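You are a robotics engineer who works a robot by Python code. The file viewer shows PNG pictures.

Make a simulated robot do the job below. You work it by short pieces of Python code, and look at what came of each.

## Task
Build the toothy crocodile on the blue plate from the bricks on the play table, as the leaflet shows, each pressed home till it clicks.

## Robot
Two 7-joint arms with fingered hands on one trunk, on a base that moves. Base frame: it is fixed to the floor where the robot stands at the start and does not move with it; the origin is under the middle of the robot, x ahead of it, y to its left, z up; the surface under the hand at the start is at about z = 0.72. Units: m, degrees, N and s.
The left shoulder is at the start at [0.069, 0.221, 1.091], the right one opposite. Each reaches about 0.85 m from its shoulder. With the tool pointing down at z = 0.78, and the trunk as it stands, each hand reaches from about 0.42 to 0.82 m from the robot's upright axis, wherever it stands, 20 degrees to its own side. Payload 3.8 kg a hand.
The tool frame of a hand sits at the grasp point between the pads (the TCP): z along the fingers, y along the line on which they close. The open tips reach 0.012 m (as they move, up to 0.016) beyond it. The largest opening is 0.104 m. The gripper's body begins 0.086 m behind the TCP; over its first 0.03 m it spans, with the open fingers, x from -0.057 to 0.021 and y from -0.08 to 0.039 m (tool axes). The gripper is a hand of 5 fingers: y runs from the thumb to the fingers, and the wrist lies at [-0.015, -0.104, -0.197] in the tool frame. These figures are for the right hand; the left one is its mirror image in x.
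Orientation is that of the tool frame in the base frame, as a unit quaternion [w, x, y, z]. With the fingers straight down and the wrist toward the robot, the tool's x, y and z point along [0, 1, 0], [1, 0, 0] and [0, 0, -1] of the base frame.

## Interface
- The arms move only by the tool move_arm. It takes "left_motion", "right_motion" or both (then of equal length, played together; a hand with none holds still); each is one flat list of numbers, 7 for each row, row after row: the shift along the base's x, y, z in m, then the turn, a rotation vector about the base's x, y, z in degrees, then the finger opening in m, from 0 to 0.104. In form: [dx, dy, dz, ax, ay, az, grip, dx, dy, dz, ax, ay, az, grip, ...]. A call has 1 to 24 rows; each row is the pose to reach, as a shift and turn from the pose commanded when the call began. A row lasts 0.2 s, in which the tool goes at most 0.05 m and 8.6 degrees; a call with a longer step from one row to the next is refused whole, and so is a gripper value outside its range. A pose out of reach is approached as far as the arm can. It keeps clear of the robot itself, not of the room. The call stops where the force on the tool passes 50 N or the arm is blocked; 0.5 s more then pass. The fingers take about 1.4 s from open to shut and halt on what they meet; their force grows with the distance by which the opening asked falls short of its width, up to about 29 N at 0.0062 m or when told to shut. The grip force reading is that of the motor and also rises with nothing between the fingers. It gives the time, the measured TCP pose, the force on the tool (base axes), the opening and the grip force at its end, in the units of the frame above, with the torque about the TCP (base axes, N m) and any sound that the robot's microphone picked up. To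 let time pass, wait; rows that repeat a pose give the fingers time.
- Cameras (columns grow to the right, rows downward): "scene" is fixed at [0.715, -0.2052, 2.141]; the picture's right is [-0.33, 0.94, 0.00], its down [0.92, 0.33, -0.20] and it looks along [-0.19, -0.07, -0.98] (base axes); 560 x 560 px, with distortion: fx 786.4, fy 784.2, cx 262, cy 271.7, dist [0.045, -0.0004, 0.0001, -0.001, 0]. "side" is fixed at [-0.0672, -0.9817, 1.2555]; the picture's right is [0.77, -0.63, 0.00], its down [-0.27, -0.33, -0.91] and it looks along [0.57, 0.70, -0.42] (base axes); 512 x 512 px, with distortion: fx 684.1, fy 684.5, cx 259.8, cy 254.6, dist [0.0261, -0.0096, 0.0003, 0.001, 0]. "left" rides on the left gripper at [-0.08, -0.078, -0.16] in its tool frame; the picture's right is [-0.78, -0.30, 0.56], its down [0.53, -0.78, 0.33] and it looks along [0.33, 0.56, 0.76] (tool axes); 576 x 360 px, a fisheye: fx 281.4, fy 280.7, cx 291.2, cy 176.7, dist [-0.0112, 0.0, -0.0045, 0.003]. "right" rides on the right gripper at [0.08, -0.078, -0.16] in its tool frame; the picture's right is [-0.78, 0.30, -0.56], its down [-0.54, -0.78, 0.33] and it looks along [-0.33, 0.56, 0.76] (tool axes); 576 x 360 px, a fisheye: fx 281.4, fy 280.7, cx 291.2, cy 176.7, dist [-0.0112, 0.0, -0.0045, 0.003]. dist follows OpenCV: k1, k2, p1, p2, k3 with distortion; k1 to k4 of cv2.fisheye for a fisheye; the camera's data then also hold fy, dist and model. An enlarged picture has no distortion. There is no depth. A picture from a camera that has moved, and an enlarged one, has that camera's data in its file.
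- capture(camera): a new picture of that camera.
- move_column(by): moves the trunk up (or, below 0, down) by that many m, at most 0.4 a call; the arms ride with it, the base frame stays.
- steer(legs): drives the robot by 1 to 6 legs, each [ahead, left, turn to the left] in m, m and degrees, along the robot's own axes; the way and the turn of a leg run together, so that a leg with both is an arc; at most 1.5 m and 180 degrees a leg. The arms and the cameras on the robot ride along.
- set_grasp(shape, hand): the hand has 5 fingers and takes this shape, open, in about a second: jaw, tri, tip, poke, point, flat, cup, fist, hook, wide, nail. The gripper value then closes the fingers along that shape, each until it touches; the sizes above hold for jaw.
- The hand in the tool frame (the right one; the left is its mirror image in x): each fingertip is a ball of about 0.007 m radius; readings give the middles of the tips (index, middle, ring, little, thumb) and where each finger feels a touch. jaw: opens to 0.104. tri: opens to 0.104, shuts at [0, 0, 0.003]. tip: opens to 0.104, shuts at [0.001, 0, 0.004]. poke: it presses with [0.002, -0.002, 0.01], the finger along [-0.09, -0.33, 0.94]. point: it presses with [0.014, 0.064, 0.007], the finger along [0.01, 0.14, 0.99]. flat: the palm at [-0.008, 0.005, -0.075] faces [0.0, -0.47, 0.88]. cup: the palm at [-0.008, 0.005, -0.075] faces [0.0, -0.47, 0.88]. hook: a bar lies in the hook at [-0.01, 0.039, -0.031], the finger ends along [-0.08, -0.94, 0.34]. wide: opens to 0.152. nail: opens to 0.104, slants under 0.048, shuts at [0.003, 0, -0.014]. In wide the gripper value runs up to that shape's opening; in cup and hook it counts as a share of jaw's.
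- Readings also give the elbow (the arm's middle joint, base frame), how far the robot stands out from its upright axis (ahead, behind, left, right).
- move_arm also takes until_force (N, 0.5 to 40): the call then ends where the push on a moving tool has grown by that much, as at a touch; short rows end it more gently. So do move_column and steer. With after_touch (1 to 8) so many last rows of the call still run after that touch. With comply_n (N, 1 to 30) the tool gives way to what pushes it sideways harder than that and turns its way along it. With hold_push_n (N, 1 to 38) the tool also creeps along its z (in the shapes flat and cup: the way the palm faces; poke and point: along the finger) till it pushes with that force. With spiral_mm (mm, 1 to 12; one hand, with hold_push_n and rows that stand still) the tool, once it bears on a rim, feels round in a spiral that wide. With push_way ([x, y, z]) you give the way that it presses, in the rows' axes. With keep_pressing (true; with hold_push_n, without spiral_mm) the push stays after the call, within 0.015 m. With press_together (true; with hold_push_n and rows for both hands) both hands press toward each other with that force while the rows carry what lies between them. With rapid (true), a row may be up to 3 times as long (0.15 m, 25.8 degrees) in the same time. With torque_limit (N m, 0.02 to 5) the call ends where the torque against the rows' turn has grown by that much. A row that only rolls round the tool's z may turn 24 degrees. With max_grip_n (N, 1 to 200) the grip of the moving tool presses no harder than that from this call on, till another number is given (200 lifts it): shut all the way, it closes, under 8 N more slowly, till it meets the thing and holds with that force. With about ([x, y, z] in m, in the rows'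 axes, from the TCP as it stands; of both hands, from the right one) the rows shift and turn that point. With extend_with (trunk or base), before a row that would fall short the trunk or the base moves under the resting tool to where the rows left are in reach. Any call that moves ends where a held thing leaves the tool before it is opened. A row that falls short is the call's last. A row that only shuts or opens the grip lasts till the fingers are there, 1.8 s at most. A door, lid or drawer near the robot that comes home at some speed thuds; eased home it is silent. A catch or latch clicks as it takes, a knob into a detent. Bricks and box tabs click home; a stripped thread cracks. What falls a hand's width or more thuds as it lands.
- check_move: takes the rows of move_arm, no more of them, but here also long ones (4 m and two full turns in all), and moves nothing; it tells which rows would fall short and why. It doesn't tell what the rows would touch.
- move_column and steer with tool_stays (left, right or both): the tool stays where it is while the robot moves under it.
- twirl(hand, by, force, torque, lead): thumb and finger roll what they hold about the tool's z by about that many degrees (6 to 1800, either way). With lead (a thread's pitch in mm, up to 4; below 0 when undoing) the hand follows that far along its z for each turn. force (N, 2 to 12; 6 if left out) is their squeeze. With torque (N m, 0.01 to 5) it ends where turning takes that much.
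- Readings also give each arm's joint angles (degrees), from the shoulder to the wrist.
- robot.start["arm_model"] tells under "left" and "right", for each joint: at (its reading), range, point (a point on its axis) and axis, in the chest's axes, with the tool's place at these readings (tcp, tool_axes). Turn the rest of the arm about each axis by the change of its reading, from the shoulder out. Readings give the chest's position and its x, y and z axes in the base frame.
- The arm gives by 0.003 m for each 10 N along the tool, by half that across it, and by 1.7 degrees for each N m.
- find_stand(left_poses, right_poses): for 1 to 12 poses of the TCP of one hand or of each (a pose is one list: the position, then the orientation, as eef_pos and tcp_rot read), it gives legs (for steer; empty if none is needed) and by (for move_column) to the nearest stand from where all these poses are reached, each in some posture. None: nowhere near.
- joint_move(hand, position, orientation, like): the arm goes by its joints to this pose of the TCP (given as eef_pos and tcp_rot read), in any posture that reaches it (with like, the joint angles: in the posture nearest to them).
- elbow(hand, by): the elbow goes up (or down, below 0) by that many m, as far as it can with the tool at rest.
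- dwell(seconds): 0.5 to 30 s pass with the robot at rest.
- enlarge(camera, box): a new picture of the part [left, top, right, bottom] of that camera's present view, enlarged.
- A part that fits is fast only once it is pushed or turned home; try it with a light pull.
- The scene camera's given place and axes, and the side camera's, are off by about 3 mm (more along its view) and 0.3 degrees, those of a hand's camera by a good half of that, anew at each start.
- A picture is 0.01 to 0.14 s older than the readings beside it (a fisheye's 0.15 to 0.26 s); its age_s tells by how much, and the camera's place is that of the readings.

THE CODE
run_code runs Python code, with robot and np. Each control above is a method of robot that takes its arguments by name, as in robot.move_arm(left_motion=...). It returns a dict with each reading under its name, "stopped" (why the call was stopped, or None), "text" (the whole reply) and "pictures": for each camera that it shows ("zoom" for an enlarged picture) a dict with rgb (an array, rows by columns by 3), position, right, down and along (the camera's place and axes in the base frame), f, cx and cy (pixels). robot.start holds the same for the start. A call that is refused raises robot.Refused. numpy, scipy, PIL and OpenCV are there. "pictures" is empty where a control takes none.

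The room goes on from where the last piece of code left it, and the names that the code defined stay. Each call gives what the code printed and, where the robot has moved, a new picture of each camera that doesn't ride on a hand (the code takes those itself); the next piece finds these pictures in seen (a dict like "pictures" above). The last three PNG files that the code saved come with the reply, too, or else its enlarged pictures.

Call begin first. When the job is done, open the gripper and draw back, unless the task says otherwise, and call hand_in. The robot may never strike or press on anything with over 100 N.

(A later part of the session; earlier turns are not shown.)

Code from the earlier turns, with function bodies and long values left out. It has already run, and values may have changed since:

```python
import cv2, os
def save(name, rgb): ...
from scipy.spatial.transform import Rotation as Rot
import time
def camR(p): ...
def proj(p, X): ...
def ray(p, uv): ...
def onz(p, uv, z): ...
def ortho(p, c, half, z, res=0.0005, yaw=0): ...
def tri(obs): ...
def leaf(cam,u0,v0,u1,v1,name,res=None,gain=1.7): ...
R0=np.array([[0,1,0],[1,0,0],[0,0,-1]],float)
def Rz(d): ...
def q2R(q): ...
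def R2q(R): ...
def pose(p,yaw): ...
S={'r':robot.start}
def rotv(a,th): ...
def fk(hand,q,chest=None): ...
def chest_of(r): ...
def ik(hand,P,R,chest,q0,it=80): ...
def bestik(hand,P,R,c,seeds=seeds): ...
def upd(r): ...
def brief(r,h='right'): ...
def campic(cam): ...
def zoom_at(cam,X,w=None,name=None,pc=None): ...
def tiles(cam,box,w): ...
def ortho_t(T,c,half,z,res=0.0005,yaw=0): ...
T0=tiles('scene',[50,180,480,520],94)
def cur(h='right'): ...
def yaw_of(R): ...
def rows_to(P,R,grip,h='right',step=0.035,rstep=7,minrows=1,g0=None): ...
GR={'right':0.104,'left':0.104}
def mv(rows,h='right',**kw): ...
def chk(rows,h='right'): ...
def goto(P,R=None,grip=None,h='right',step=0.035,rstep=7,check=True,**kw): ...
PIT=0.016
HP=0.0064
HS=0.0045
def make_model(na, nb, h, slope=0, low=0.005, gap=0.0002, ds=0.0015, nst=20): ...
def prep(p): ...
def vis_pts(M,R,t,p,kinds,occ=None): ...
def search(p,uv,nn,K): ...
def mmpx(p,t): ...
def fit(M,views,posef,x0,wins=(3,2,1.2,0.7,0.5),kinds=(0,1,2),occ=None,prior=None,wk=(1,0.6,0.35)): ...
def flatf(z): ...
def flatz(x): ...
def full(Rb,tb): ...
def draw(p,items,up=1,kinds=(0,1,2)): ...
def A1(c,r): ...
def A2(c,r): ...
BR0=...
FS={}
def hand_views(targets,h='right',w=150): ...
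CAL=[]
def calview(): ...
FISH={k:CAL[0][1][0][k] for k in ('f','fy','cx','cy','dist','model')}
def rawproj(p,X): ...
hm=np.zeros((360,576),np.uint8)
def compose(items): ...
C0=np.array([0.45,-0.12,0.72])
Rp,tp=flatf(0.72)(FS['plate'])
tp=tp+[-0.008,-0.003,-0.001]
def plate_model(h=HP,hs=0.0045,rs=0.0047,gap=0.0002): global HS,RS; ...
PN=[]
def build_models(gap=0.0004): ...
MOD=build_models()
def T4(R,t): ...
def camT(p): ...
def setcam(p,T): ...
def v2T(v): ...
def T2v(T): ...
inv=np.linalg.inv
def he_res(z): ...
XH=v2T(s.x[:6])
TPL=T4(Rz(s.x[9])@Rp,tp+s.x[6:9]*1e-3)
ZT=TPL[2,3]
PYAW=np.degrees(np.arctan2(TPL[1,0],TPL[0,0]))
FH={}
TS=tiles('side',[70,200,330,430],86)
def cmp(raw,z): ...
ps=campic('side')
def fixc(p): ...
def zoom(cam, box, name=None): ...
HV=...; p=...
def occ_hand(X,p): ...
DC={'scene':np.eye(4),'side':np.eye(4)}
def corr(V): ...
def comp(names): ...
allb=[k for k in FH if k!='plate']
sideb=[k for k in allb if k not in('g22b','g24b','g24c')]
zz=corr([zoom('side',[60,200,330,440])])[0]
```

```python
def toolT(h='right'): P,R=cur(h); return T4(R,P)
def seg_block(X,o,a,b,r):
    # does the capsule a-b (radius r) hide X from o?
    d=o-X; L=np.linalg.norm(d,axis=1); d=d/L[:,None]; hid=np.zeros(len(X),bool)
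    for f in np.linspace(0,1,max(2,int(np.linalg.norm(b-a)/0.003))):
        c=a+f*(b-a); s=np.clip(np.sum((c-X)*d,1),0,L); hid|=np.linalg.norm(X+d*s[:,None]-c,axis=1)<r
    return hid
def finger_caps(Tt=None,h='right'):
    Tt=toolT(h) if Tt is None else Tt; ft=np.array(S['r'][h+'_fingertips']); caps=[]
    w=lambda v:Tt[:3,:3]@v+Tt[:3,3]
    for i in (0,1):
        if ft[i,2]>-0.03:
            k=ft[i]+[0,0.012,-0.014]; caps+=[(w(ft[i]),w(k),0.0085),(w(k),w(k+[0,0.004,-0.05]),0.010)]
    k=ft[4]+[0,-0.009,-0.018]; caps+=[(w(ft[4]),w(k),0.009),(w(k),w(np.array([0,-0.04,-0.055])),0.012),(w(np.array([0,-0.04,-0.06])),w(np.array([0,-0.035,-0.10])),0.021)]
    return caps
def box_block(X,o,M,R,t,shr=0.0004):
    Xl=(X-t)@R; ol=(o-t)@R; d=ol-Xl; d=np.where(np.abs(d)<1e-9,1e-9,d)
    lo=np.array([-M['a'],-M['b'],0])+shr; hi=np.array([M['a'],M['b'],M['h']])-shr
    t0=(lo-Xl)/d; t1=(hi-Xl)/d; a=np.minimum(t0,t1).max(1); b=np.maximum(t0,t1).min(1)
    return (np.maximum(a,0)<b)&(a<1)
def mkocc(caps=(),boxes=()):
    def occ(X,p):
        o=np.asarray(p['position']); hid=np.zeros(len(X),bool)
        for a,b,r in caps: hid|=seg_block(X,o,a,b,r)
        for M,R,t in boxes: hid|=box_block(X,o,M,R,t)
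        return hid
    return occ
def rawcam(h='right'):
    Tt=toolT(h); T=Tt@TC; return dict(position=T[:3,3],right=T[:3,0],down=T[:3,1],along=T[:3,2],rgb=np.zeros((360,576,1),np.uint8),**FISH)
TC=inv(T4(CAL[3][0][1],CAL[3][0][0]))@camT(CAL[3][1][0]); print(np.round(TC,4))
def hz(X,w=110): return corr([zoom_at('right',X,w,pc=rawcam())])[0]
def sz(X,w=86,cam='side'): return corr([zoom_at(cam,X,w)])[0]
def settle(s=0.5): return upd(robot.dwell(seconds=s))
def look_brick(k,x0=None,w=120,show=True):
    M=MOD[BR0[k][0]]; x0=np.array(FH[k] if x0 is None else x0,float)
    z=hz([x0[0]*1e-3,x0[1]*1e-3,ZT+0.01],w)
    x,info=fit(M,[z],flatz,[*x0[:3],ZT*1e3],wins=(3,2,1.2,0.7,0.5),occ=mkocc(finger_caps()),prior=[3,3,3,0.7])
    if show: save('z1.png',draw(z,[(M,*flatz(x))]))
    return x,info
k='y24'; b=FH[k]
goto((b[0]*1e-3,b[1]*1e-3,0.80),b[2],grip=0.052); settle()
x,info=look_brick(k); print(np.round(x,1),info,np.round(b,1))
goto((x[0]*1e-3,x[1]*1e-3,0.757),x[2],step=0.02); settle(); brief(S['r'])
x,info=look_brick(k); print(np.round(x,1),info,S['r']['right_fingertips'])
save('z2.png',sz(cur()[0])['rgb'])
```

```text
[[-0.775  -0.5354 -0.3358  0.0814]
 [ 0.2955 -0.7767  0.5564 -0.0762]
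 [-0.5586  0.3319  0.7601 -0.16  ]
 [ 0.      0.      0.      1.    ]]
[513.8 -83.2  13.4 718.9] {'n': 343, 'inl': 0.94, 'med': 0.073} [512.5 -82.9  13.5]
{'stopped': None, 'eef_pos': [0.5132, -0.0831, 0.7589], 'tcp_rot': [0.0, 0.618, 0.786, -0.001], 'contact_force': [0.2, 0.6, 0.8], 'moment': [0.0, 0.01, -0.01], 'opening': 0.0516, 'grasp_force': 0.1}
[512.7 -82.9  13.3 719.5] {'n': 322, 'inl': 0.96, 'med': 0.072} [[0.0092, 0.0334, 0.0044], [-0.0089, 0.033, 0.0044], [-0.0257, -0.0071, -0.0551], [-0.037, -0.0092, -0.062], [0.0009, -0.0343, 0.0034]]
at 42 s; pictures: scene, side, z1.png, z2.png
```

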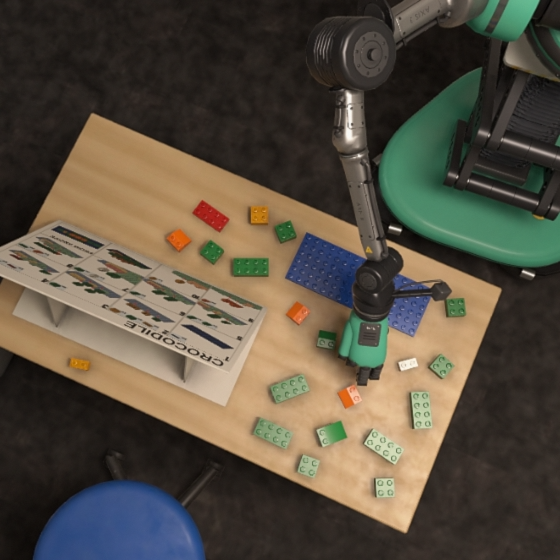

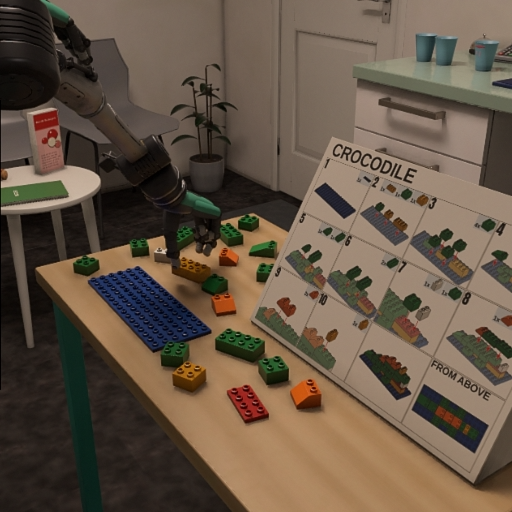

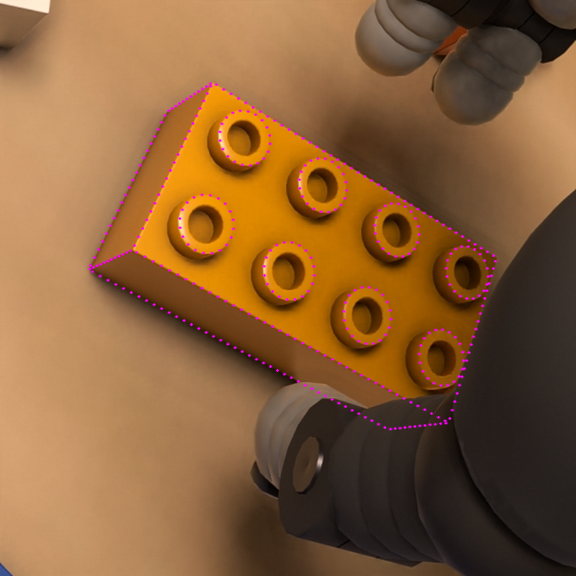

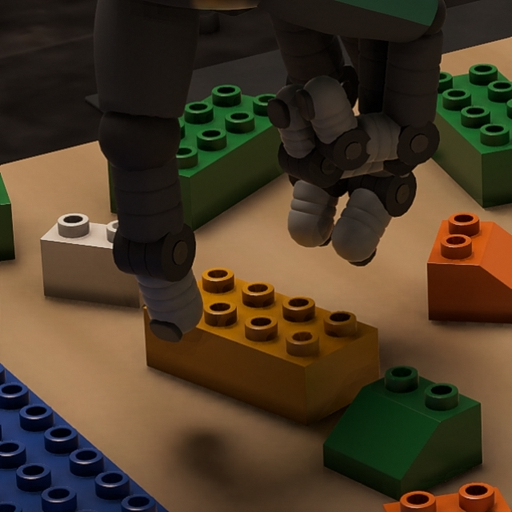

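```python
for c in CAL: print(np.round(T2v(inv(TC)@inv(T4(c[0][1],c[0][0]))@camT(c[1][0])),2))
GZ=0.0172
def rel(d,rot=(0,0,0),grip=None,n=None,step=0.01,h='right',**kw):
    d=np.array(d,float); rot=np.array(rot,float); grip=GR[h] if grip is None else grip
    n=n or int(max(1,np.ceil(np.linalg.norm(d)/step),np.ceil(np.linalg.norm(rot)/6)))
    r=mv([list(d*(i+1)/n)+list(rot*(i+1)/n)+[grip] for i in range(n)],h,**kw)
    if r['stopped']: print('STOPPED',r['stopped'])
    return r
goto((x[0]*1e-3,x[1]*1e-3,x[3]*1e-3+GZ),x[2],step=0.008,until_force=6); settle(); brief(S['r'])
x,info=look_brick(k); print(np.round(x,1),info)
print(np.round(T2v(inv(toolT()@T4(R0.T,np.zeros(3)))@T4(*flatz(x))),2))
```

```text
[ 0.22 -0.3   0.62 -0.01 -0.01  0.11]
[ 0.15  1.02 -2.01 -0.05 -0.15 -0.01]
[ 0.52  2.64 -0.74 -0.11 -0.16  0.08]
[ 0.  0. -0.  0.  0. -0.]
[ 1.17  1.27  0.8  -0.11 -0.07 -0.08]
[ 0.68  1.85  1.18  0.1  -0.11  0.13]
[ 1.01  1.83  0.29  0.01 -0.18  0.19]
[ 1.13  0.53  0.85 -0.12 -0.15 -0.08]
[ 0.44  1.97 -0.89 -0.09 -0.22  0.03]
{'stopped': None, 'eef_pos': [0.5122, -0.0841, 0.7358], 'tcp_rot': [0.0, 0.618, 0.786, -0.001], 'contact_force': [0.5, 0.3, 0.2], 'moment': [-0.02, 0.01, 0.03], 'opening': 0.0516, 'grasp_force': 0.0}
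[513.4 -83.4  13.5 718.9] {'n': 292, 'inl': 0.95, 'med': 0.078}
[  1.33   0.44 -16.85   0.07  -0.09  -0.18]
at 44 s; pictures: scene, side, z1.png
```

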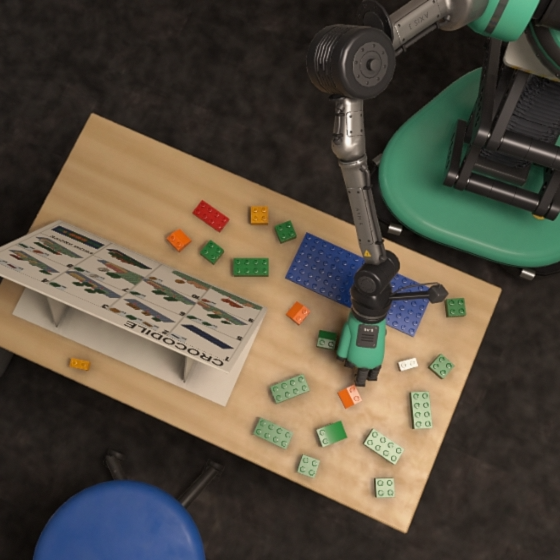

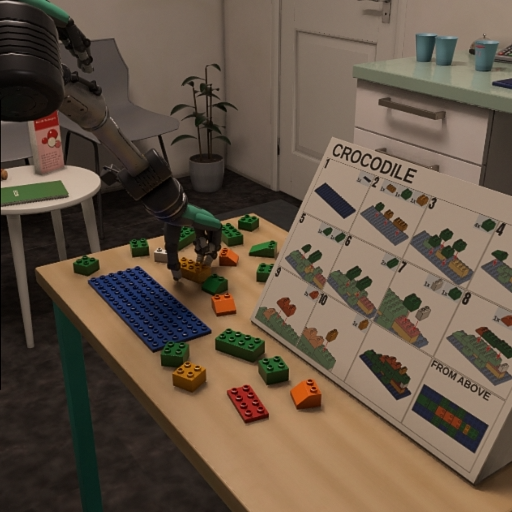

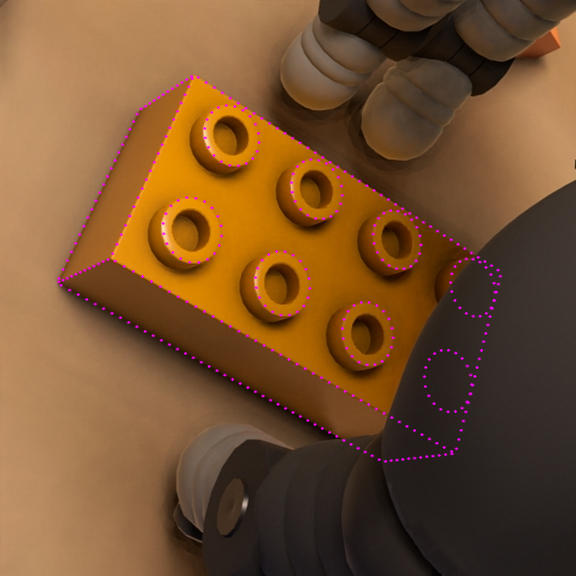

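```python
vs=np.array([T2v(inv(TC)@inv(T4(c[0][1],c[0][0]))@camT(c[1][0])) for c in CAL])
TC=TC@v2T(vs.mean(0)); print(np.round(TC,4))
TCT=TC@XH
G0=T4(R0.T,np.zeros(3))   # 'level frame' riding with the tool: x toward the fingers, y left, z up
def tool_from(z): return camT(z)@inv(TCT)
def inhand(z,Tb): return inv(tool_from(z)@G0)@Tb
def look_brick(k,x0=None,w=120,show=True):
    M=MOD[BR0[k][0]]; x0=np.array(FH[k] if x0 is None else x0,float)
    z=hz([x0[0]*1e-3,x0[1]*1e-3,ZT+0.01],w)
    x,info=fit(M,[z],flatz,[*x0[:3],ZT*1e3],wins=(3,2,1.2,0.7,0.5),occ=mkocc(finger_caps(tool_from(z))),prior=[3,3,3,1.0])
    if show: save('z1.png',draw(z,[(M,*flatz(x))]))
    return x,info,T2v(inhand(z,T4(*flatz(x))))
x,info,v=look_brick(k); print(np.round(v,2),info)
d=Rz(yaw_of(cur()[1]))@np.array([v[0],v[1],0])*1e-3+[0,0,v[2]*1e-3+GZ]
rel(d,(0,0,v[5])); settle()
x,info,v=look_brick(k); print(np.round(v,2),info)
r=mv([[0,0,0,0,0,0,0.0]]); r=settle(); brief(r); print(r['right_fingertips']); print([l for l in r['text'].split('\n') if 'touch' in l])
def held_fit(M,Th,extra=(),boxes=(),wins=(3,2,1.2,0.7,0.5),w=110):
    z=hz((toolT()@G0@Th)[:3,3]+[0,0,0.012],w); Tt=tool_from(z); Tb=Tt@G0@Th
    x,info=fit(M,[z],full(Tb[:3,:3],Tb[:3,3]),np.zeros(6),wins=wins,occ=mkocc(finger_caps(Tt),boxes),prior=[2,2,2,3,3,3])
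    Tb=T4(*full(Tb[:3,:3],Tb[:3,3])(x)); return inhand(z,Tb),info,z,Tb
Th,info,z,Tb=held_fit(MOD['24'],v2T(v)); print('closed',np.round(T2v(Th),2),info)
rel((0,0,0.05)); r=settle(); brief(r)
Th,info,z,Tb=held_fit(MOD['24'],Th); print('lifted',np.round(T2v(Th),2),info)
save('z1.png',draw(z,[(MOD['24'],Tb[:3,:3],Tb[:3,3])]))
save('z2.png',draw(sz(cur()[0]),[(MOD['24'],Tb[:3,:3],Tb[:3,3])]))
```

```text
[[-0.7761 -0.5346 -0.3346  0.0803]
 [ 0.296  -0.7773  0.5552 -0.0769]
 [-0.5568  0.3317  0.7615 -0.1599]
 [ 0.      0.      0.      1.    ]]
[ 9.000e-02 -3.200e-01 -1.765e+01  1.200e-01 -1.000e-02 -1.200e-01] {'n': 284, 'inl': 0.96, 'med': 0.079}
[ -0.22   0.77 -17.17   0.02  -0.03  -0.17] {'n': 287, 'inl': 0.97, 'med': 0.068}
{'stopped': None, 'eef_pos': [0.5137, -0.0847, 0.7367], 'tcp_rot': [0.0, 0.622, 0.783, -0.002], 'contact_force': [-1.0, -0.3, 0.2], 'moment': [-0.01, 0.0, -0.01], 'opening': 0.0203, 'grasp_force': 28.7}
[[0.0098, 0.0179, 0.0041], [-0.0081, 0.0192, 0.0041], [-0.0261, -0.0061, -0.0643], [-0.0366, -0.0069, -0.0687], [-0.0012, -0.0213, 0.0035]]
['right_touch: [[0.01, 0.0143, 0.0035], [-0.0089, 0.0147, 0.0043], -, -, [-0.001, -0.0168, 0.0032]]']
closed [ -0.08   0.63 -17.28  -0.05   0.08   3.3 ] {'n': 248, 'inl': 0.99, 'med': 0.048}
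{'stopped': None, 'eef_pos': [0.5141, -0.0847, 0.7864], 'tcp_rot': [0.0, 0.622, 0.783, -0.002], 'contact_force': [0.2, -0.6, -0.5], 'moment': [-0.02, 0.0, -0.03], 'opening': 0.0205, 'grasp_force': 28.9}
lifted [ -0.22   1.01 -17.1   -0.46   0.15   1.88] {'n': 249, 'inl': 0.99, 'med': 0.039}
at 49 s; pictures: scene, side, z1.png, z2.png
```

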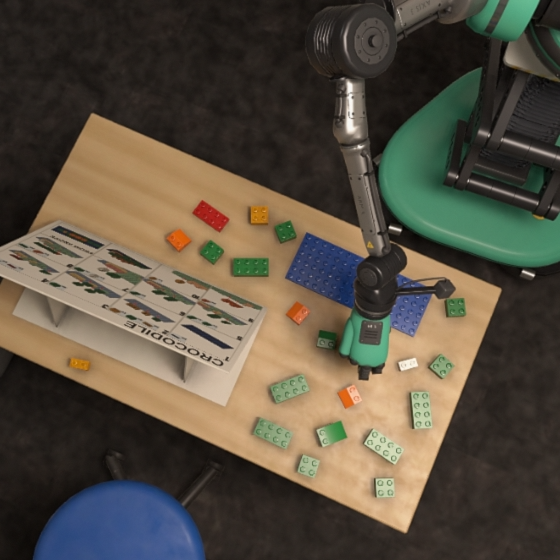

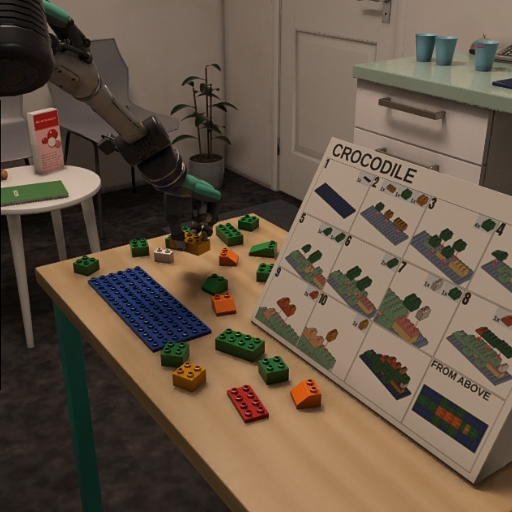

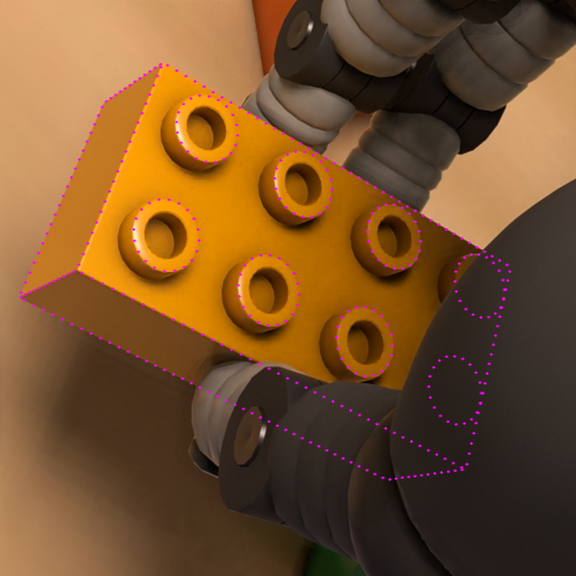

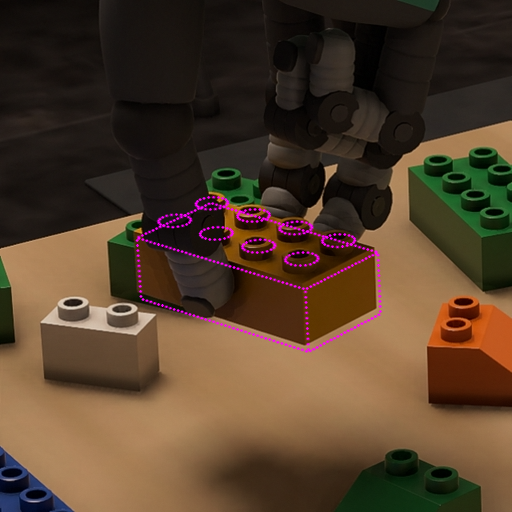

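```python
np.set_printoptions(suppress=True,linewidth=150)
PLACED=[]   # (name, model key, pose in the plate frame)
def slot(col,row,z,yaw=0): return T4(Rz(yaw),np.array([(row-2.5)*PIT,(7.5-col)*PIT,HP+z]))
def struct_items(T=None):
    T=TPL if T is None else T
    return [(MOD['plate'],T[:3,:3],T[:3,3])]+[(MOD[m],(T@Tl)[:3,:3],(T@Tl)[:3,3]) for n,m,Tl in PLACED]
def struct_model(): return compose(struct_items(np.eye(4)))
def sbox(T=None): return [(dict(M,h=M['h'] if not M['slope'] else 0.005),R,t) for M,R,t in struct_items(T)[1:]]+[(dict(M,b=0.0078),R,t+R@np.array([0,-M['b']+0.0078,0])) for M,R,t in struct_items(T)[1:] if M['slope']]
def plate_now(show=None):
    V=[sz(TPL[:3,:3]@np.array([0,s,0.01])+TPL[:3,3],90,cam) for cam in('scene','side') for s in(-0.06,0.06)]
    x0=[TPL[0,3]*1e3,TPL[1,3]*1e3,np.degrees(np.arctan2(TPL[1,0],TPL[0,0]))]
    x,info=fit(struct_model(),V,flatf(ZT),x0,wins=(3,2,1,0.6),occ=mkocc(finger_caps(),sbox()))
    return x,np.round(x-x0,2),info
def measure(M,Th,show=True,side=True):
    Tb0=toolT()@G0@Th; c=Tb0[:3,3]
    z=hz(c+[0,0,0.012],110)
    cl=inv(TPL)@np.r_[c,1]; far=(TPL@np.array([0,np.clip(cl[1]+0.045,-0.08,0.08),0.01,1]))[:3]
    zw=hz(far,190)
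    Tt=tool_from(z); Tb=Tt@G0@Th; SM=struct_model()
    occ=mkocc(finger_caps(Tt),sbox()+[(dict(M,h=M['h']+HS,a=M['a']+.001,b=M['b']+.001),Tb[:3,:3],Tb[:3,3])])
    occ2=lambda X,p: occ(X,p)|occ_body(X,p)
    x,i1=fit(SM,[z,zw],full(TPL[:3,:3],TPL[:3,3]),np.zeros(6),wins=(3,2,1.2,0.7,0.5),occ=occ2,prior=[2,2,2,.3,.3,.5])
    D=TPL@inv(T4(*full(TPL[:3,:3],TPL[:3,3])(x))); z=setcam(z,D@camT(z)); zw=setcam(zw,D@camT(zw))
    Tt=tool_from(z); Tb=Tt@G0@Th; occ=mkocc(finger_caps(Tt),sbox()); occ2=lambda X,p: occ(X,p)|occ_body(X,p)
    f=full(Tb[:3,:3],Tb[:3,3])
    xb,i2=fit(M,[z],f,np.zeros(6),wins=(2,1.2,0.7,0.5),occ=occ2,prior=[2,2,2,3,3,3]); Th1=T4(*f(xb)); Tb=Th1; i3=None
    ims=[]
    if side:
        s=sz(c+[0,0,0.005])
        xs,i3=fit(M,[z,s],f,xb,wins=(1.5,1,0.6,0.5),occ=occ2,prior=[2,2,2,3,3,3]); Tb=T4(*f(xs))
    if show:
        it=[(M,Tb[:3,:3],Tb[:3,3])]
        ims=[draw(z,it),draw(zw,struct_items())]
        if side: ims.append(cv2.resize(np.clip(draw(s,it)*1.5,0,255).astype(np.uint8),(576,576)))
        save('z1.png',np.hstack(ims))
    return dict(Tb=Tb,Tb_hand=Th1,Th=inhand(z,Tb),Tt=Tt,x=x,q=(i1['inl'],i2['inl'],i3 and i3['inl']))
hb=np.zeros((360,576),np.uint8)
cv2.fillPoly(hb,[np.array([(350,135),(370,125),(410,140),(480,220),(576,220),(576,360),(410,360),(385,285),(350,295),(300,295),(298,250),(320,215),(365,200)])],1)
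def occ_body(X,p):
    if p.get('cam') in('scene','side'): return np.zeros(len(X),bool)
    uv=np.round(rawproj(p,X)).astype(int); return hb[np.clip(uv[:,1],0,359),np.clip(uv[:,0],0,575)]>0
def err_of(m,Tl,key='Tb'): return T2v(inv(TPL@Tl)@m[key])
def correct(m,Tl,dz,gain=1.0,rot=True,**kw):
    Tg=TPL@Tl@T4(np.eye(3),[0,0,dz]); Tb=m['Tb']
    if not rot: Tg[:3,:3]=Tb[:3,:3]
    Dm=Tg@inv(Tb); Tn=Dm@m['Tt']
    return rel((Tn[:3,3]-m['Tt'][:3,3])*gain,np.degrees(Rot.from_matrix(Dm[:3,:3]).as_rotvec())*gain,**kw)
def over(Th,Tl,dz,**kw):
    Tt=TPL@Tl@T4(np.eye(3),[0,0,dz])@inv(Th)@inv(G0); return goto(Tt[:3,3],Tt[:3,:3],**kw)
Tl=slot(12.5,2.5,0); M=MOD['24']
over(Th,Tl,0.045); over(Th,Tl,0.013,step=0.012); settle()
for i in range(3):
    m=measure(M,Th); Th=m['Th']; print(np.round(err_of(m,Tl),2),np.round(err_of(m,Tl,'Tb_hand'),2),m['q'],np.round(m['x'],1),np.round(T2v(Th),2))
    if i<2: correct(m,Tl,0.008); settle()
```

```text
[ 2.09 -2.45 14.53 -0.63  0.18  0.56] [ 2.06 -2.45 14.63 -0.73  0.14  0.54] (0.64, 0.98, 0.85) [ 0.3  0.1 -0.1 -0.1  0.1 -0.1] [ -0.34  -0.42 -16.53  -1.05   0.61   2.55]
[ 0.74 -0.64  6.68  0.33  0.44 -0.85] [ 0.75 -0.66  6.7   0.23  0.41 -0.85] (0.62, 0.98, 0.86) [ 0.6 -0.8 -1.3  0.  -0.1 -0.1] [ -0.43  -0.35 -16.61  -0.52   0.94   1.68]
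[-1.85  0.8   8.11 -0.35  0.32 -0.25] [-1.41  0.61  7.38 -0.19  0.24  0.01] (0.87, 0.98, 0.9) [ 0.4 -0.5  0.3  0.  -0.   0.2] [ -0.88  -0.21 -15.86  -0.77   1.     1.39]
at 54 s; pictures: scene, side, z1.png
```

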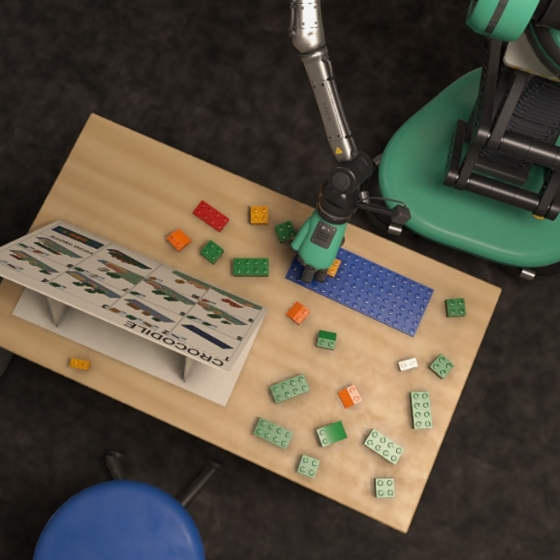

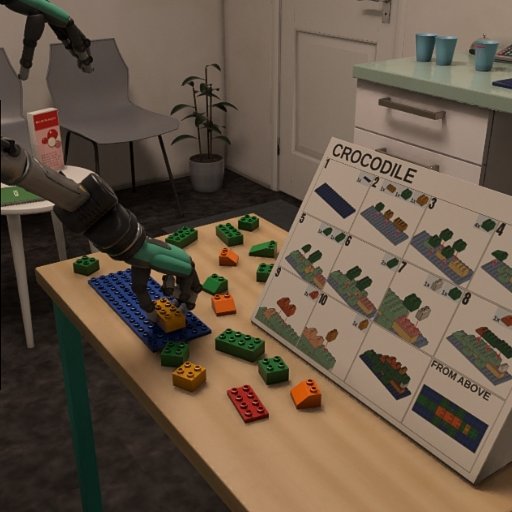

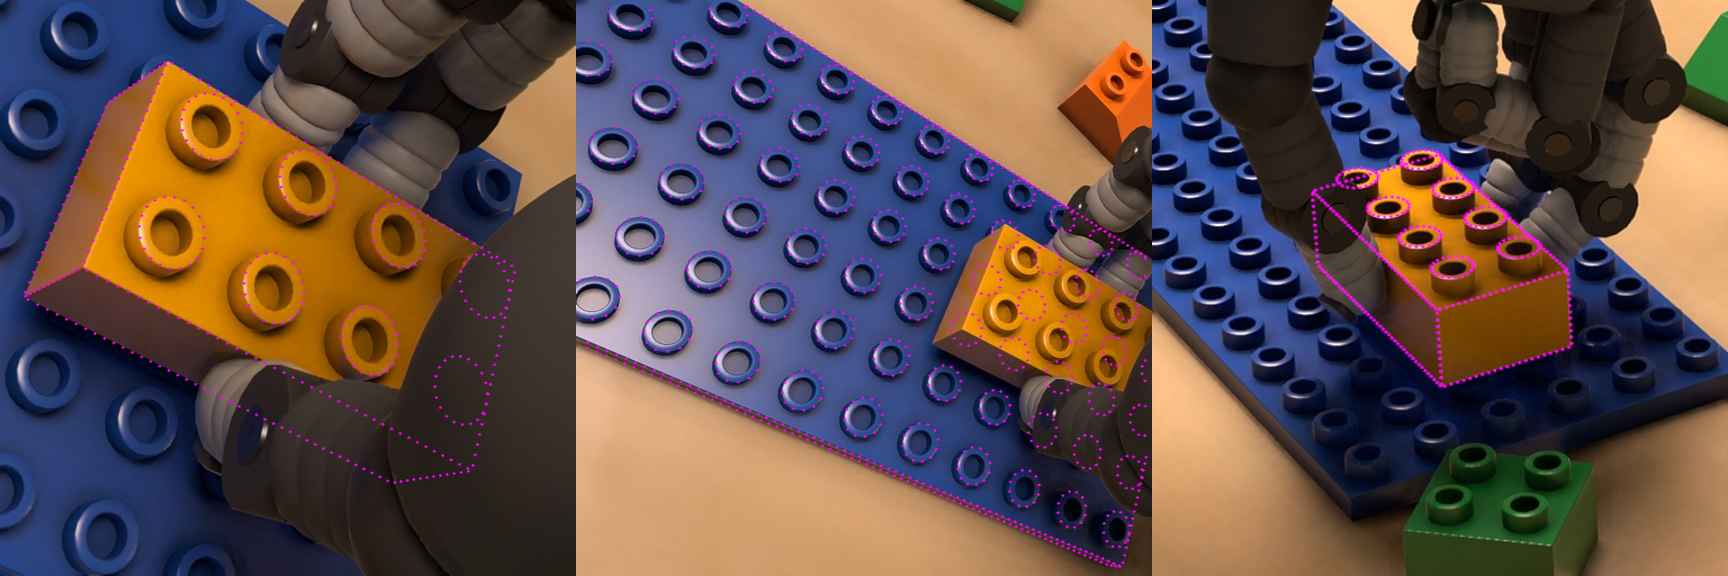

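```python
def rep(tag=''):
    global Th,m
    m=measure(M,Th); Th=m['Th']; print(tag,np.round(err_of(m,Tl),2),np.round(err_of(m,Tl,'Tb_hand'),2),m['q'],np.round(T2v(Th),1),S['r']['chest position'],S['r']['right_joint angles'])
rep('same'); settle(2); rep('wait')
for i in range(4):
    correct(m,Tl,0.008,gain=0.7,rot=False); settle(1); rep('step')
```

```text
same [-1.84  0.79  8.11 -0.38  0.31 -0.27] [-1.42  0.62  7.42 -0.19  0.24  0.01] (0.87, 0.98, 0.89) [ -0.9  -0.2 -15.9  -0.8   1.    1.4] [-0.086, 0.1194, 1.0953] [-43.8, 107.9, 26.0, 118.2, 38.7, -40.4, 80.5]
wait [-1.95  1.65  7.73 -0.65 -0.42 -3.23] [-1.77  1.57  7.38 -0.55 -0.54 -3.24] (0.87, 0.97, 0.86) [ -1.    0.6 -16.3  -1.1   0.2  -1.6] [-0.086, 0.1194, 1.0953] [-43.8, 108.0, 26.0, 118.2, 38.7, -40.4, 80.5]
step [ 1.13  0.29  4.8   0.75 -0.55  1.29] [ 1.07  0.29  5.01  0.54 -0.45  1.36] (0.59, 0.99, 0.93) [ -1.    0.  -16.6  -0.2   0.    2.4] [-0.086, 0.1194, 1.0953] [-43.7, 108.0, 26.0, 118.0, 38.9, -40.3, 80.2]
step [-1.81  0.07 11.35 -0.13 -0.58 -0.51] [-1.39 -0.1  10.63  0.03 -0.68 -0.21] (0.87, 0.98, 0.91) [ -1.3   0.5 -15.9  -0.5   0.1   1.1] [-0.086, 0.1194, 1.0953] [-42.8, 107.5, 25.7, 118.4, 39.5, -40.6, 79.3]
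step [-1.1   0.15  8.7  -0.05 -0.56 -0.47] [-0.75  0.01  8.13  0.05 -0.66 -0.23] (0.87, 0.99, 0.89) [ -1.4   0.5 -15.8  -0.5   0.1   1.2] [-0.086, 0.1194, 1.0953] [-43.5, 107.9, 25.9, 118.0, 39.1, -40.2, 80.0]
step [ 2.   -0.27  4.83  0.76 -0.68 -0.78] [ 1.98 -0.29  5.02  0.54 -0.57 -0.58] (0.6, 0.98, 0.9) [ -1.    0.7 -16.6  -0.2  -0.    0.3] [-0.086, 0.1194, 1.0953] [-43.6, 108.0, 25.8, 117.7, 39.1, -40.0, 79.9]
at 63 s; pictures: scene, side, z1.png
```

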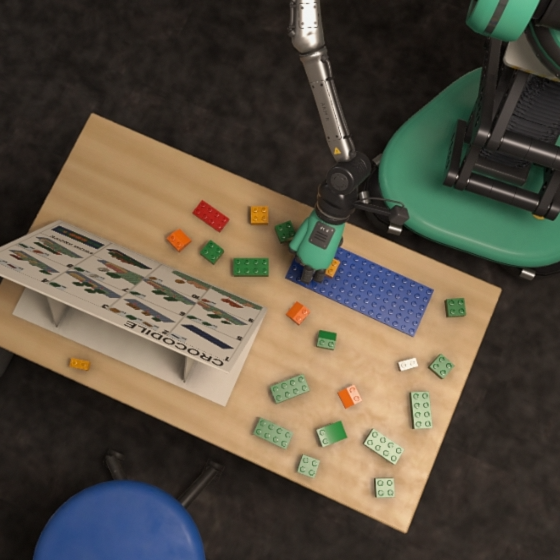

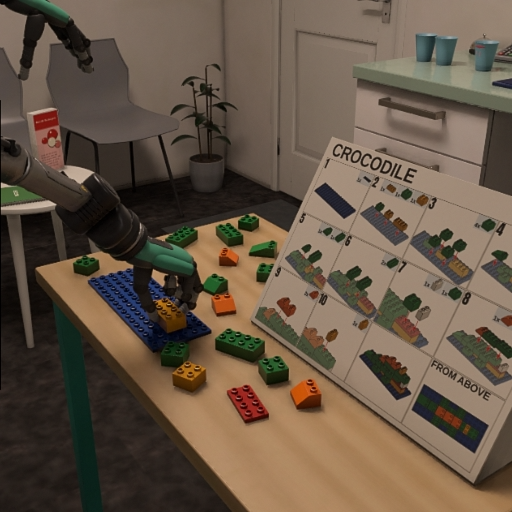

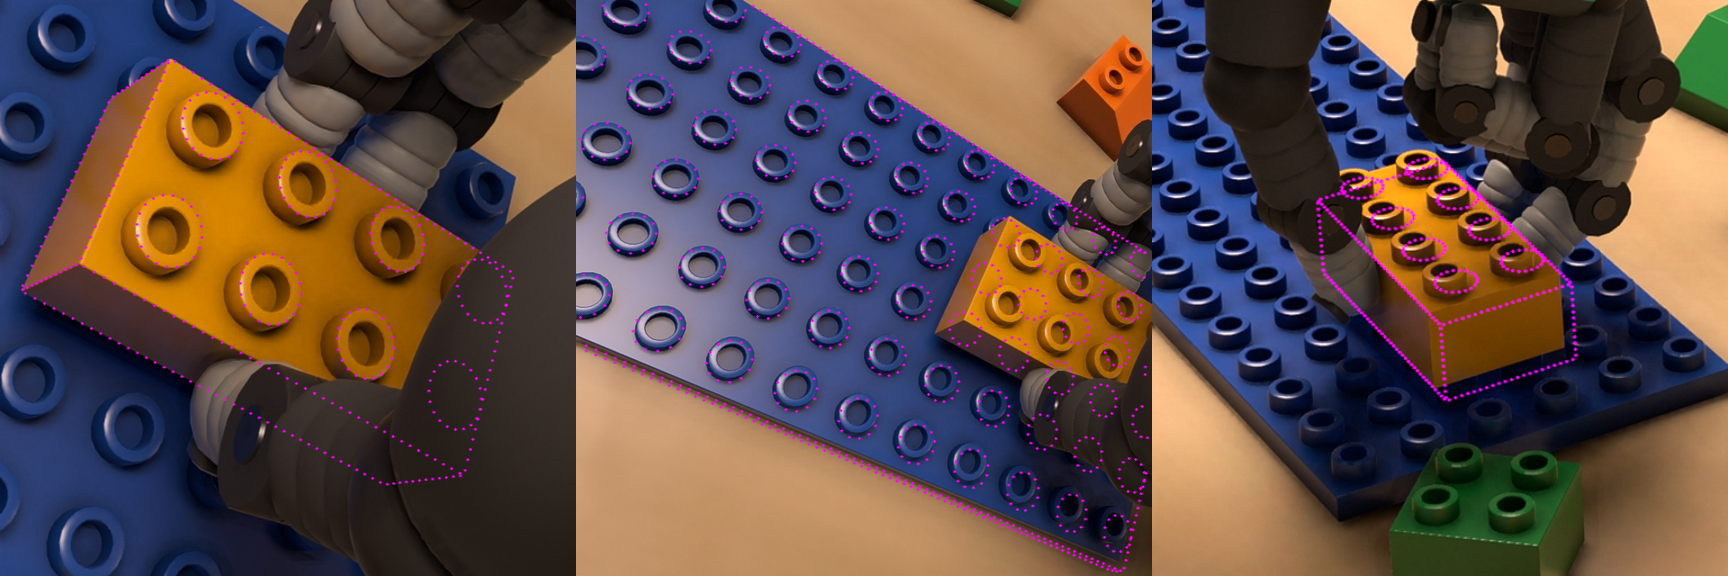

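```python
rng=np.random.default_rng(0)
def score(M,views,R,t,occ=None,kinds=(0,1,2)):
    sc_=0;n=0
    for p in views:
        idx,uv,nn,X=vis_pts(M,R,t,p,kinds,occ)
        if len(idx)<3: continue
        s=mmpx(p,t); o,g=search(p,uv[idx],nn[idx],max(2,int(round(0.6*s))))
        w=np.array([1,.6,.35])[M['K'][idx]]
        sc_+=np.sum(w*np.minimum(g/15,1)*np.exp(-0.5*(o/s/0.2)**2)); n+=w.sum()
    return sc_/max(n,1)
def cache_occ(occ):
    C={}
    def o(X,p):
        k=id(p)
        if k not in C: C[k]=occ(X,p)
        return C[k]
    return o
def mfit(M,views,posef,x0,spread,n=6,occ=None,prior=None,wins=(2.5,1.5,1.0,0.6,0.5),good=None):
    best=None; x0=np.array(x0,float); oc=cache_occ(occ) if occ else None
    for i in range(n):
        xs=x0+(rng.normal(size=len(x0))*spread if i else 0)
        try: x,info=fit(M,views,posef,xs,wins=wins,occ=oc,prior=prior)
        except Exception as e: continue
        s=score(M,views,*posef(x),occ=oc)
        if best is None or s>best[0]: best=(s,x,info)
    best[2]['score']=round(float(best[0]),2); return best[1],best[2]
def measure(M,Th,show=True,side=True):
    Tb0=toolT()@G0@Th; c=Tb0[:3,3]
    z=hz(c+[0,0,0.012],110)
    cl=inv(TPL)@np.r_[c,1]; far=(TPL@np.array([0,np.clip(cl[1]+0.045,-0.08,0.08),0.01,1]))[:3]
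    zw=hz(far,190); s=sz(c+[0,0,0.005]) if side else None
    # the camera's pose from the noisy reading: average the picture's own and the tool's
    Ca=camT(z); Cb=toolT()@TCT; Cm=Ca@v2T(0.5*T2v(inv(Ca)@Cb)); z=setcam(z,Cm); zw=setcam(zw,Cm)
    Tt=tool_from(z); Tb=Tt@G0@Th; SM=struct_model()
    occ=mkocc(finger_caps(Tt),sbox()+[(dict(M,h=M['h']+HS,a=M['a']+.001,b=M['b']+.001),Tb[:3,:3],Tb[:3,3])])
    occ2=lambda X,p: occ(X,p)|occ_body(X,p)
    x,i1=mfit(SM,[z,zw],full(TPL[:3,:3],TPL[:3,3]),np.zeros(6),np.array([1.2,1.2,1.2,.05,.05,.1]),occ=occ2,prior=[3,3,3,.15,.15,.5])
    D=TPL@inv(T4(*full(TPL[:3,:3],TPL[:3,3])(x))); z=setcam(z,D@camT(z)); zw=setcam(zw,D@camT(zw))
    Tt=tool_from(z); Tb=Tt@G0@Th; occ=mkocc(finger_caps(Tt),sbox()); occ2=lambda X,p: occ(X,p)|occ_body(X,p)
    f=full(Tb[:3,:3],Tb[:3,3])
    xb,i2=mfit(M,[z],f,np.zeros(6),np.array([.7,.7,.7,1,1,1.5]),n=4,occ=occ2,prior=[2,2,2,3,3,3]); Th1=T4(*f(xb)); Tb=Th1; i3=None
    ims=[]
    if side:
        xs,i3=fit(M,[z,s],f,xb,wins=(1.5,1,0.6,0.5),occ=occ2,prior=[2,2,2,3,3,3]); Tb=T4(*f(xs)); i3=round(score(M,[s],*f(xs),occ=occ2),2)
    if show:
        it=[(M,Tb[:3,:3],Tb[:3,3])]
        ims=[draw(z,it),draw(zw,struct_items())]
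        if side: ims.append(cv2.resize(np.clip(draw(s,it)*1.5,0,255).astype(np.uint8),(576,576)))
        save('z1.png',np.hstack(ims))
    return dict(Tb=Tb,Tb_hand=Th1,Th=inhand(z,Tb),Tt=Tt,x=x,q=(i1['score'],i2['score'],i3))
t=time.time(); rep('multi'); print(time.time()-t)
for g in [200,20,12]:
    mv([[0,0,0,0,0,0,0]]*3,max_grip_n=g)
    for i in range(4):
        r=settle(0.7); Th_,info,z,Tb=held_fit(M,Th); print(g,r['right_grasp_force'],r['right_opening'],np.round(T2v(Th_),1),info['inl'])
```

```text
multi [-0.44 -0.49  8.24 -0.05 -0.54 -1.37] [-0.08 -0.65  7.63  0.04 -0.63 -1.11] (0.71, 0.88, np.float64(0.67)) [ -1.4   0.8 -15.8  -0.5   0.2   0.3] [-0.086, 0.1194, 1.0953] [-43.6, 108.0, 25.8, 117.7, 39.1, -40.0, 79.9]
4.1418352127075195
200 28.9 0.0205 [ -1.    0.7 -16.3  -0.4   0.1   0.5] 0.98
200 29.4 0.0205 [ -1.    0.7 -16.3  -0.4   0.1   0.5] 0.98
200 28.9 0.0205 [ -1.    0.7 -16.4  -0.4   0.1   0.5] 0.98
200 29.1 0.0205 [ -1.    0.7 -16.4  -0.4   0.1   0.5] 0.98
20 19.6 0.0218 [ -1.2   0.2 -16.4  -0.1  -0.2   0.5] 0.98
20 20.2 0.0218 [ -1.2   0.2 -16.4  -0.1  -0.2   0.5] 0.98
20 19.5 0.0218 [ -1.3   0.2 -16.4  -0.1  -0.2   0.5] 0.98
20 20.7 0.0218 [ -1.2   0.2 -16.4  -0.1  -0.2   0.5] 0.98
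12 11.5 0.0233 [ -1.6   0.4 -16.5  -0.3   0.2   1.9] 0.99
12 11.9 0.0233 [ -1.6   0.3 -16.5  -0.5   0.3   1.7] 0.98
12 12.3 0.0233 [ -1.6   0.3 -16.5  -0.5   0.3   1.7] 0.98
12 12.0 0.0233 [ -1.6   0.3 -16.5  -0.3   0.2   1.7] 0.98
at 74 s; pictures: scene, side, z1.png
```

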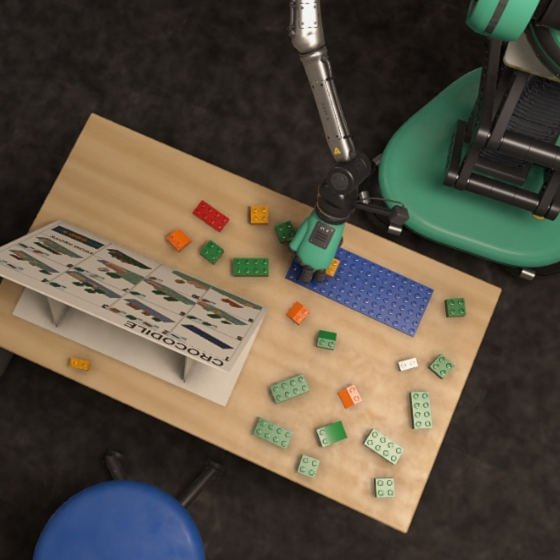

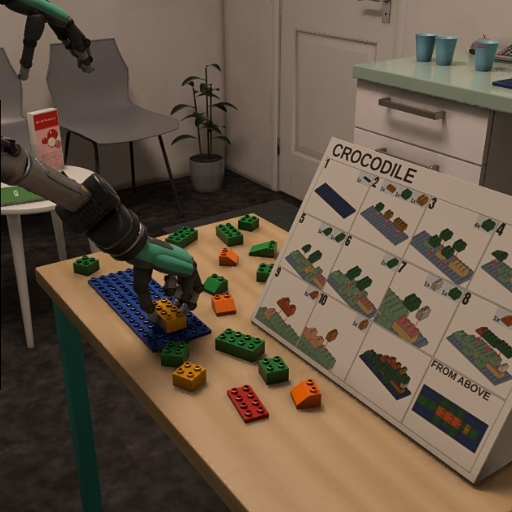

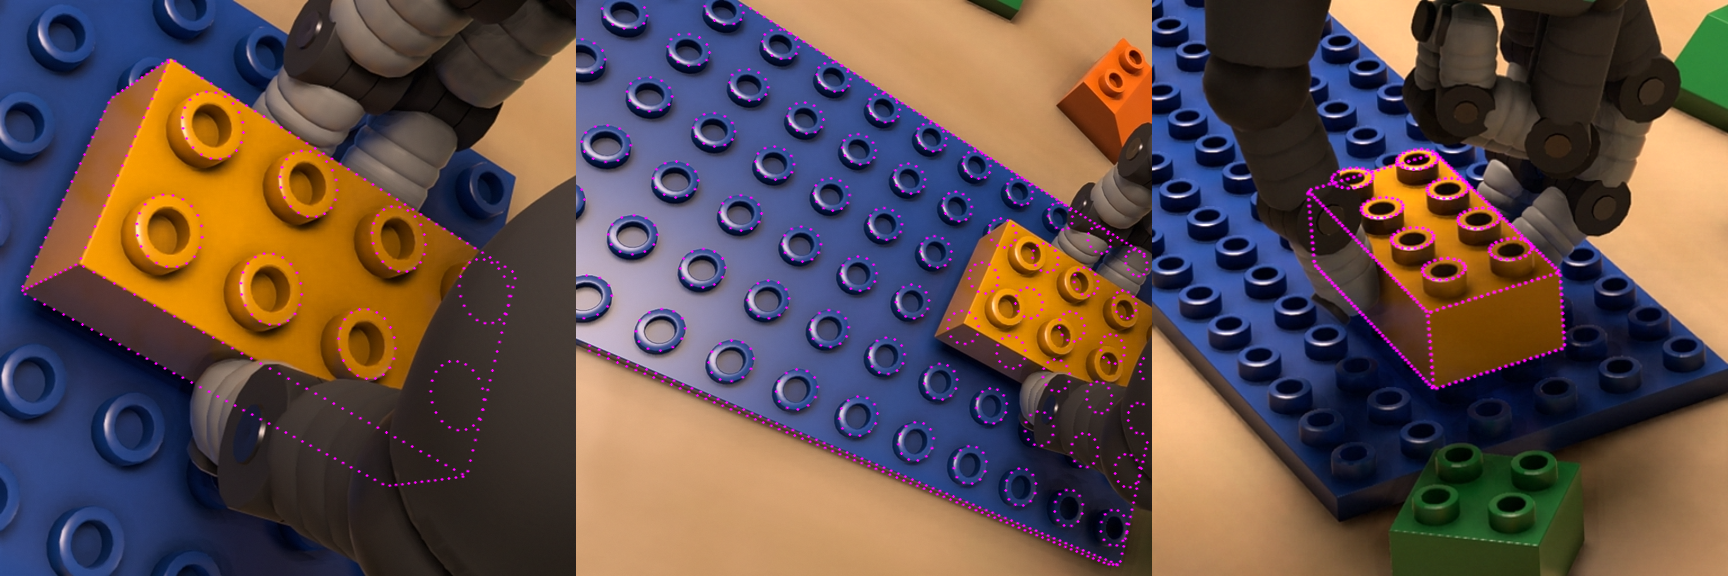

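```python
mv([[0,0,0,0,0,0,0]]*3,max_grip_n=22); settle()
def align(Tl,dz=0.007,tol=0.4,rtol=0.6,n=5,gain=0.9):
    global Th,m
    for i in range(n):
        m=measure(M,Th); Th=m['Th']; e=err_of(m,Tl); print('al',np.round(e,2),np.round(err_of(m,Tl,'Tb_hand')[:3],1),m['q'],np.round(T2v(Th),1))
        if np.hypot(e[0],e[1])<tol and np.abs(e[3:]).max()<rtol and abs(e[2]-dz*1e3)<1.5: return True
        if i<n-1: correct(m,Tl,dz,gain=gain); settle(0.6)
    return False
def extra(r): return [l for l in r['text'].split('\n') if not l.startswith(('left_','right_','robot x','stands out','chest','trunk','clock','right joints','left joints'))]
print(align(Tl))
r=rel((0,0,-0.008),n=8,until_force=5); brief(r); print(extra(r))
r=settle(); brief(r)
rep('touch')
```

```text
al [-1.01 -0.82  8.23 -0.31 -0.87 -2.39] [-0.7 -1.   7.7] (0.71, 0.85, np.float64(0.68)) [ -1.9   0.5 -15.8  -0.7  -0.2  -0.7]
al [-0.86 -1.2   7.27  0.07 -0.17  0.68] [-0.6 -1.3  6.7] (0.7, 0.88, np.float64(0.69)) [ -2.    0.5 -15.6  -0.7  -0.1   0.3]
al [ 0.64  0.17  7.38  0.08 -0.06  1.87] [1.  0.  6.7] (0.7, 0.87, np.float64(0.67)) [ -1.9  -0.1 -15.7  -0.6  -0.    2. ]
al [ 0.85  0.63  7.16  0.07 -0.02 -1.05] [1.2 0.5 6.7] (0.68, 0.88, np.float64(0.67)) [ -1.8   0.2 -15.8  -0.6  -0.1   0.9]
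al [ 0.16  0.09  6.77  0.13 -0.02  0.03] [ 0.5 -0.   6.3] (0.69, 0.87, np.float64(0.68)) [ -1.9   0.2 -15.7  -0.6  -0.    1. ]
True
STOPPED stopped in row 7 (right hand): the force on the tool changed by as much as was asked; the commanded pose now lies on the row's line, as far along as the tool got
{'stopped': "stopped in row 7 (right hand): the force on the tool changed by as much as was asked; the commanded pose now lies on the row's line, as far along as the tool got", 'eef_pos': [0.3881, -0.2105, 0.7452], 'tcp_rot': [-0.004, 0.747, 0.665, 0.004], 'contact_force': [-1.2, -0.8, 1.5], 'moment': [-0.02, 0.0, -0.01], 'opening': 0.0217, 'grasp_force': 21.9}
["stopped in row 7 (right hand): the force on the tool changed by as much as was asked; the commanded pose now lies on the row's line, as far along as the tool got"]
{'stopped': None, 'eef_pos': [0.3881, -0.2105, 0.7452], 'tcp_rot': [-0.004, 0.746, 0.666, 0.004], 'contact_force': [-0.4, -0.7, 1.8], 'moment': [-0.03, 0.0, 0.01], 'opening': 0.0217, 'grasp_force': 21.6}
touch [-0.13 -0.12  3.7  -0.24  0.25 -0.21] [ 0.37 -0.32  2.93 -0.14 -0.04  0.03] (0.71, 0.88, np.float64(0.66)) [ -2.1   0.2 -15.4  -1.1   0.2   0.7] [-0.0862, 0.1194, 1.0953] [-44.5, 109.3, 25.9, 116.5, 40.4, -38.4, 79.5]
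at 83 s; pictures: scene, side, z1.png
```

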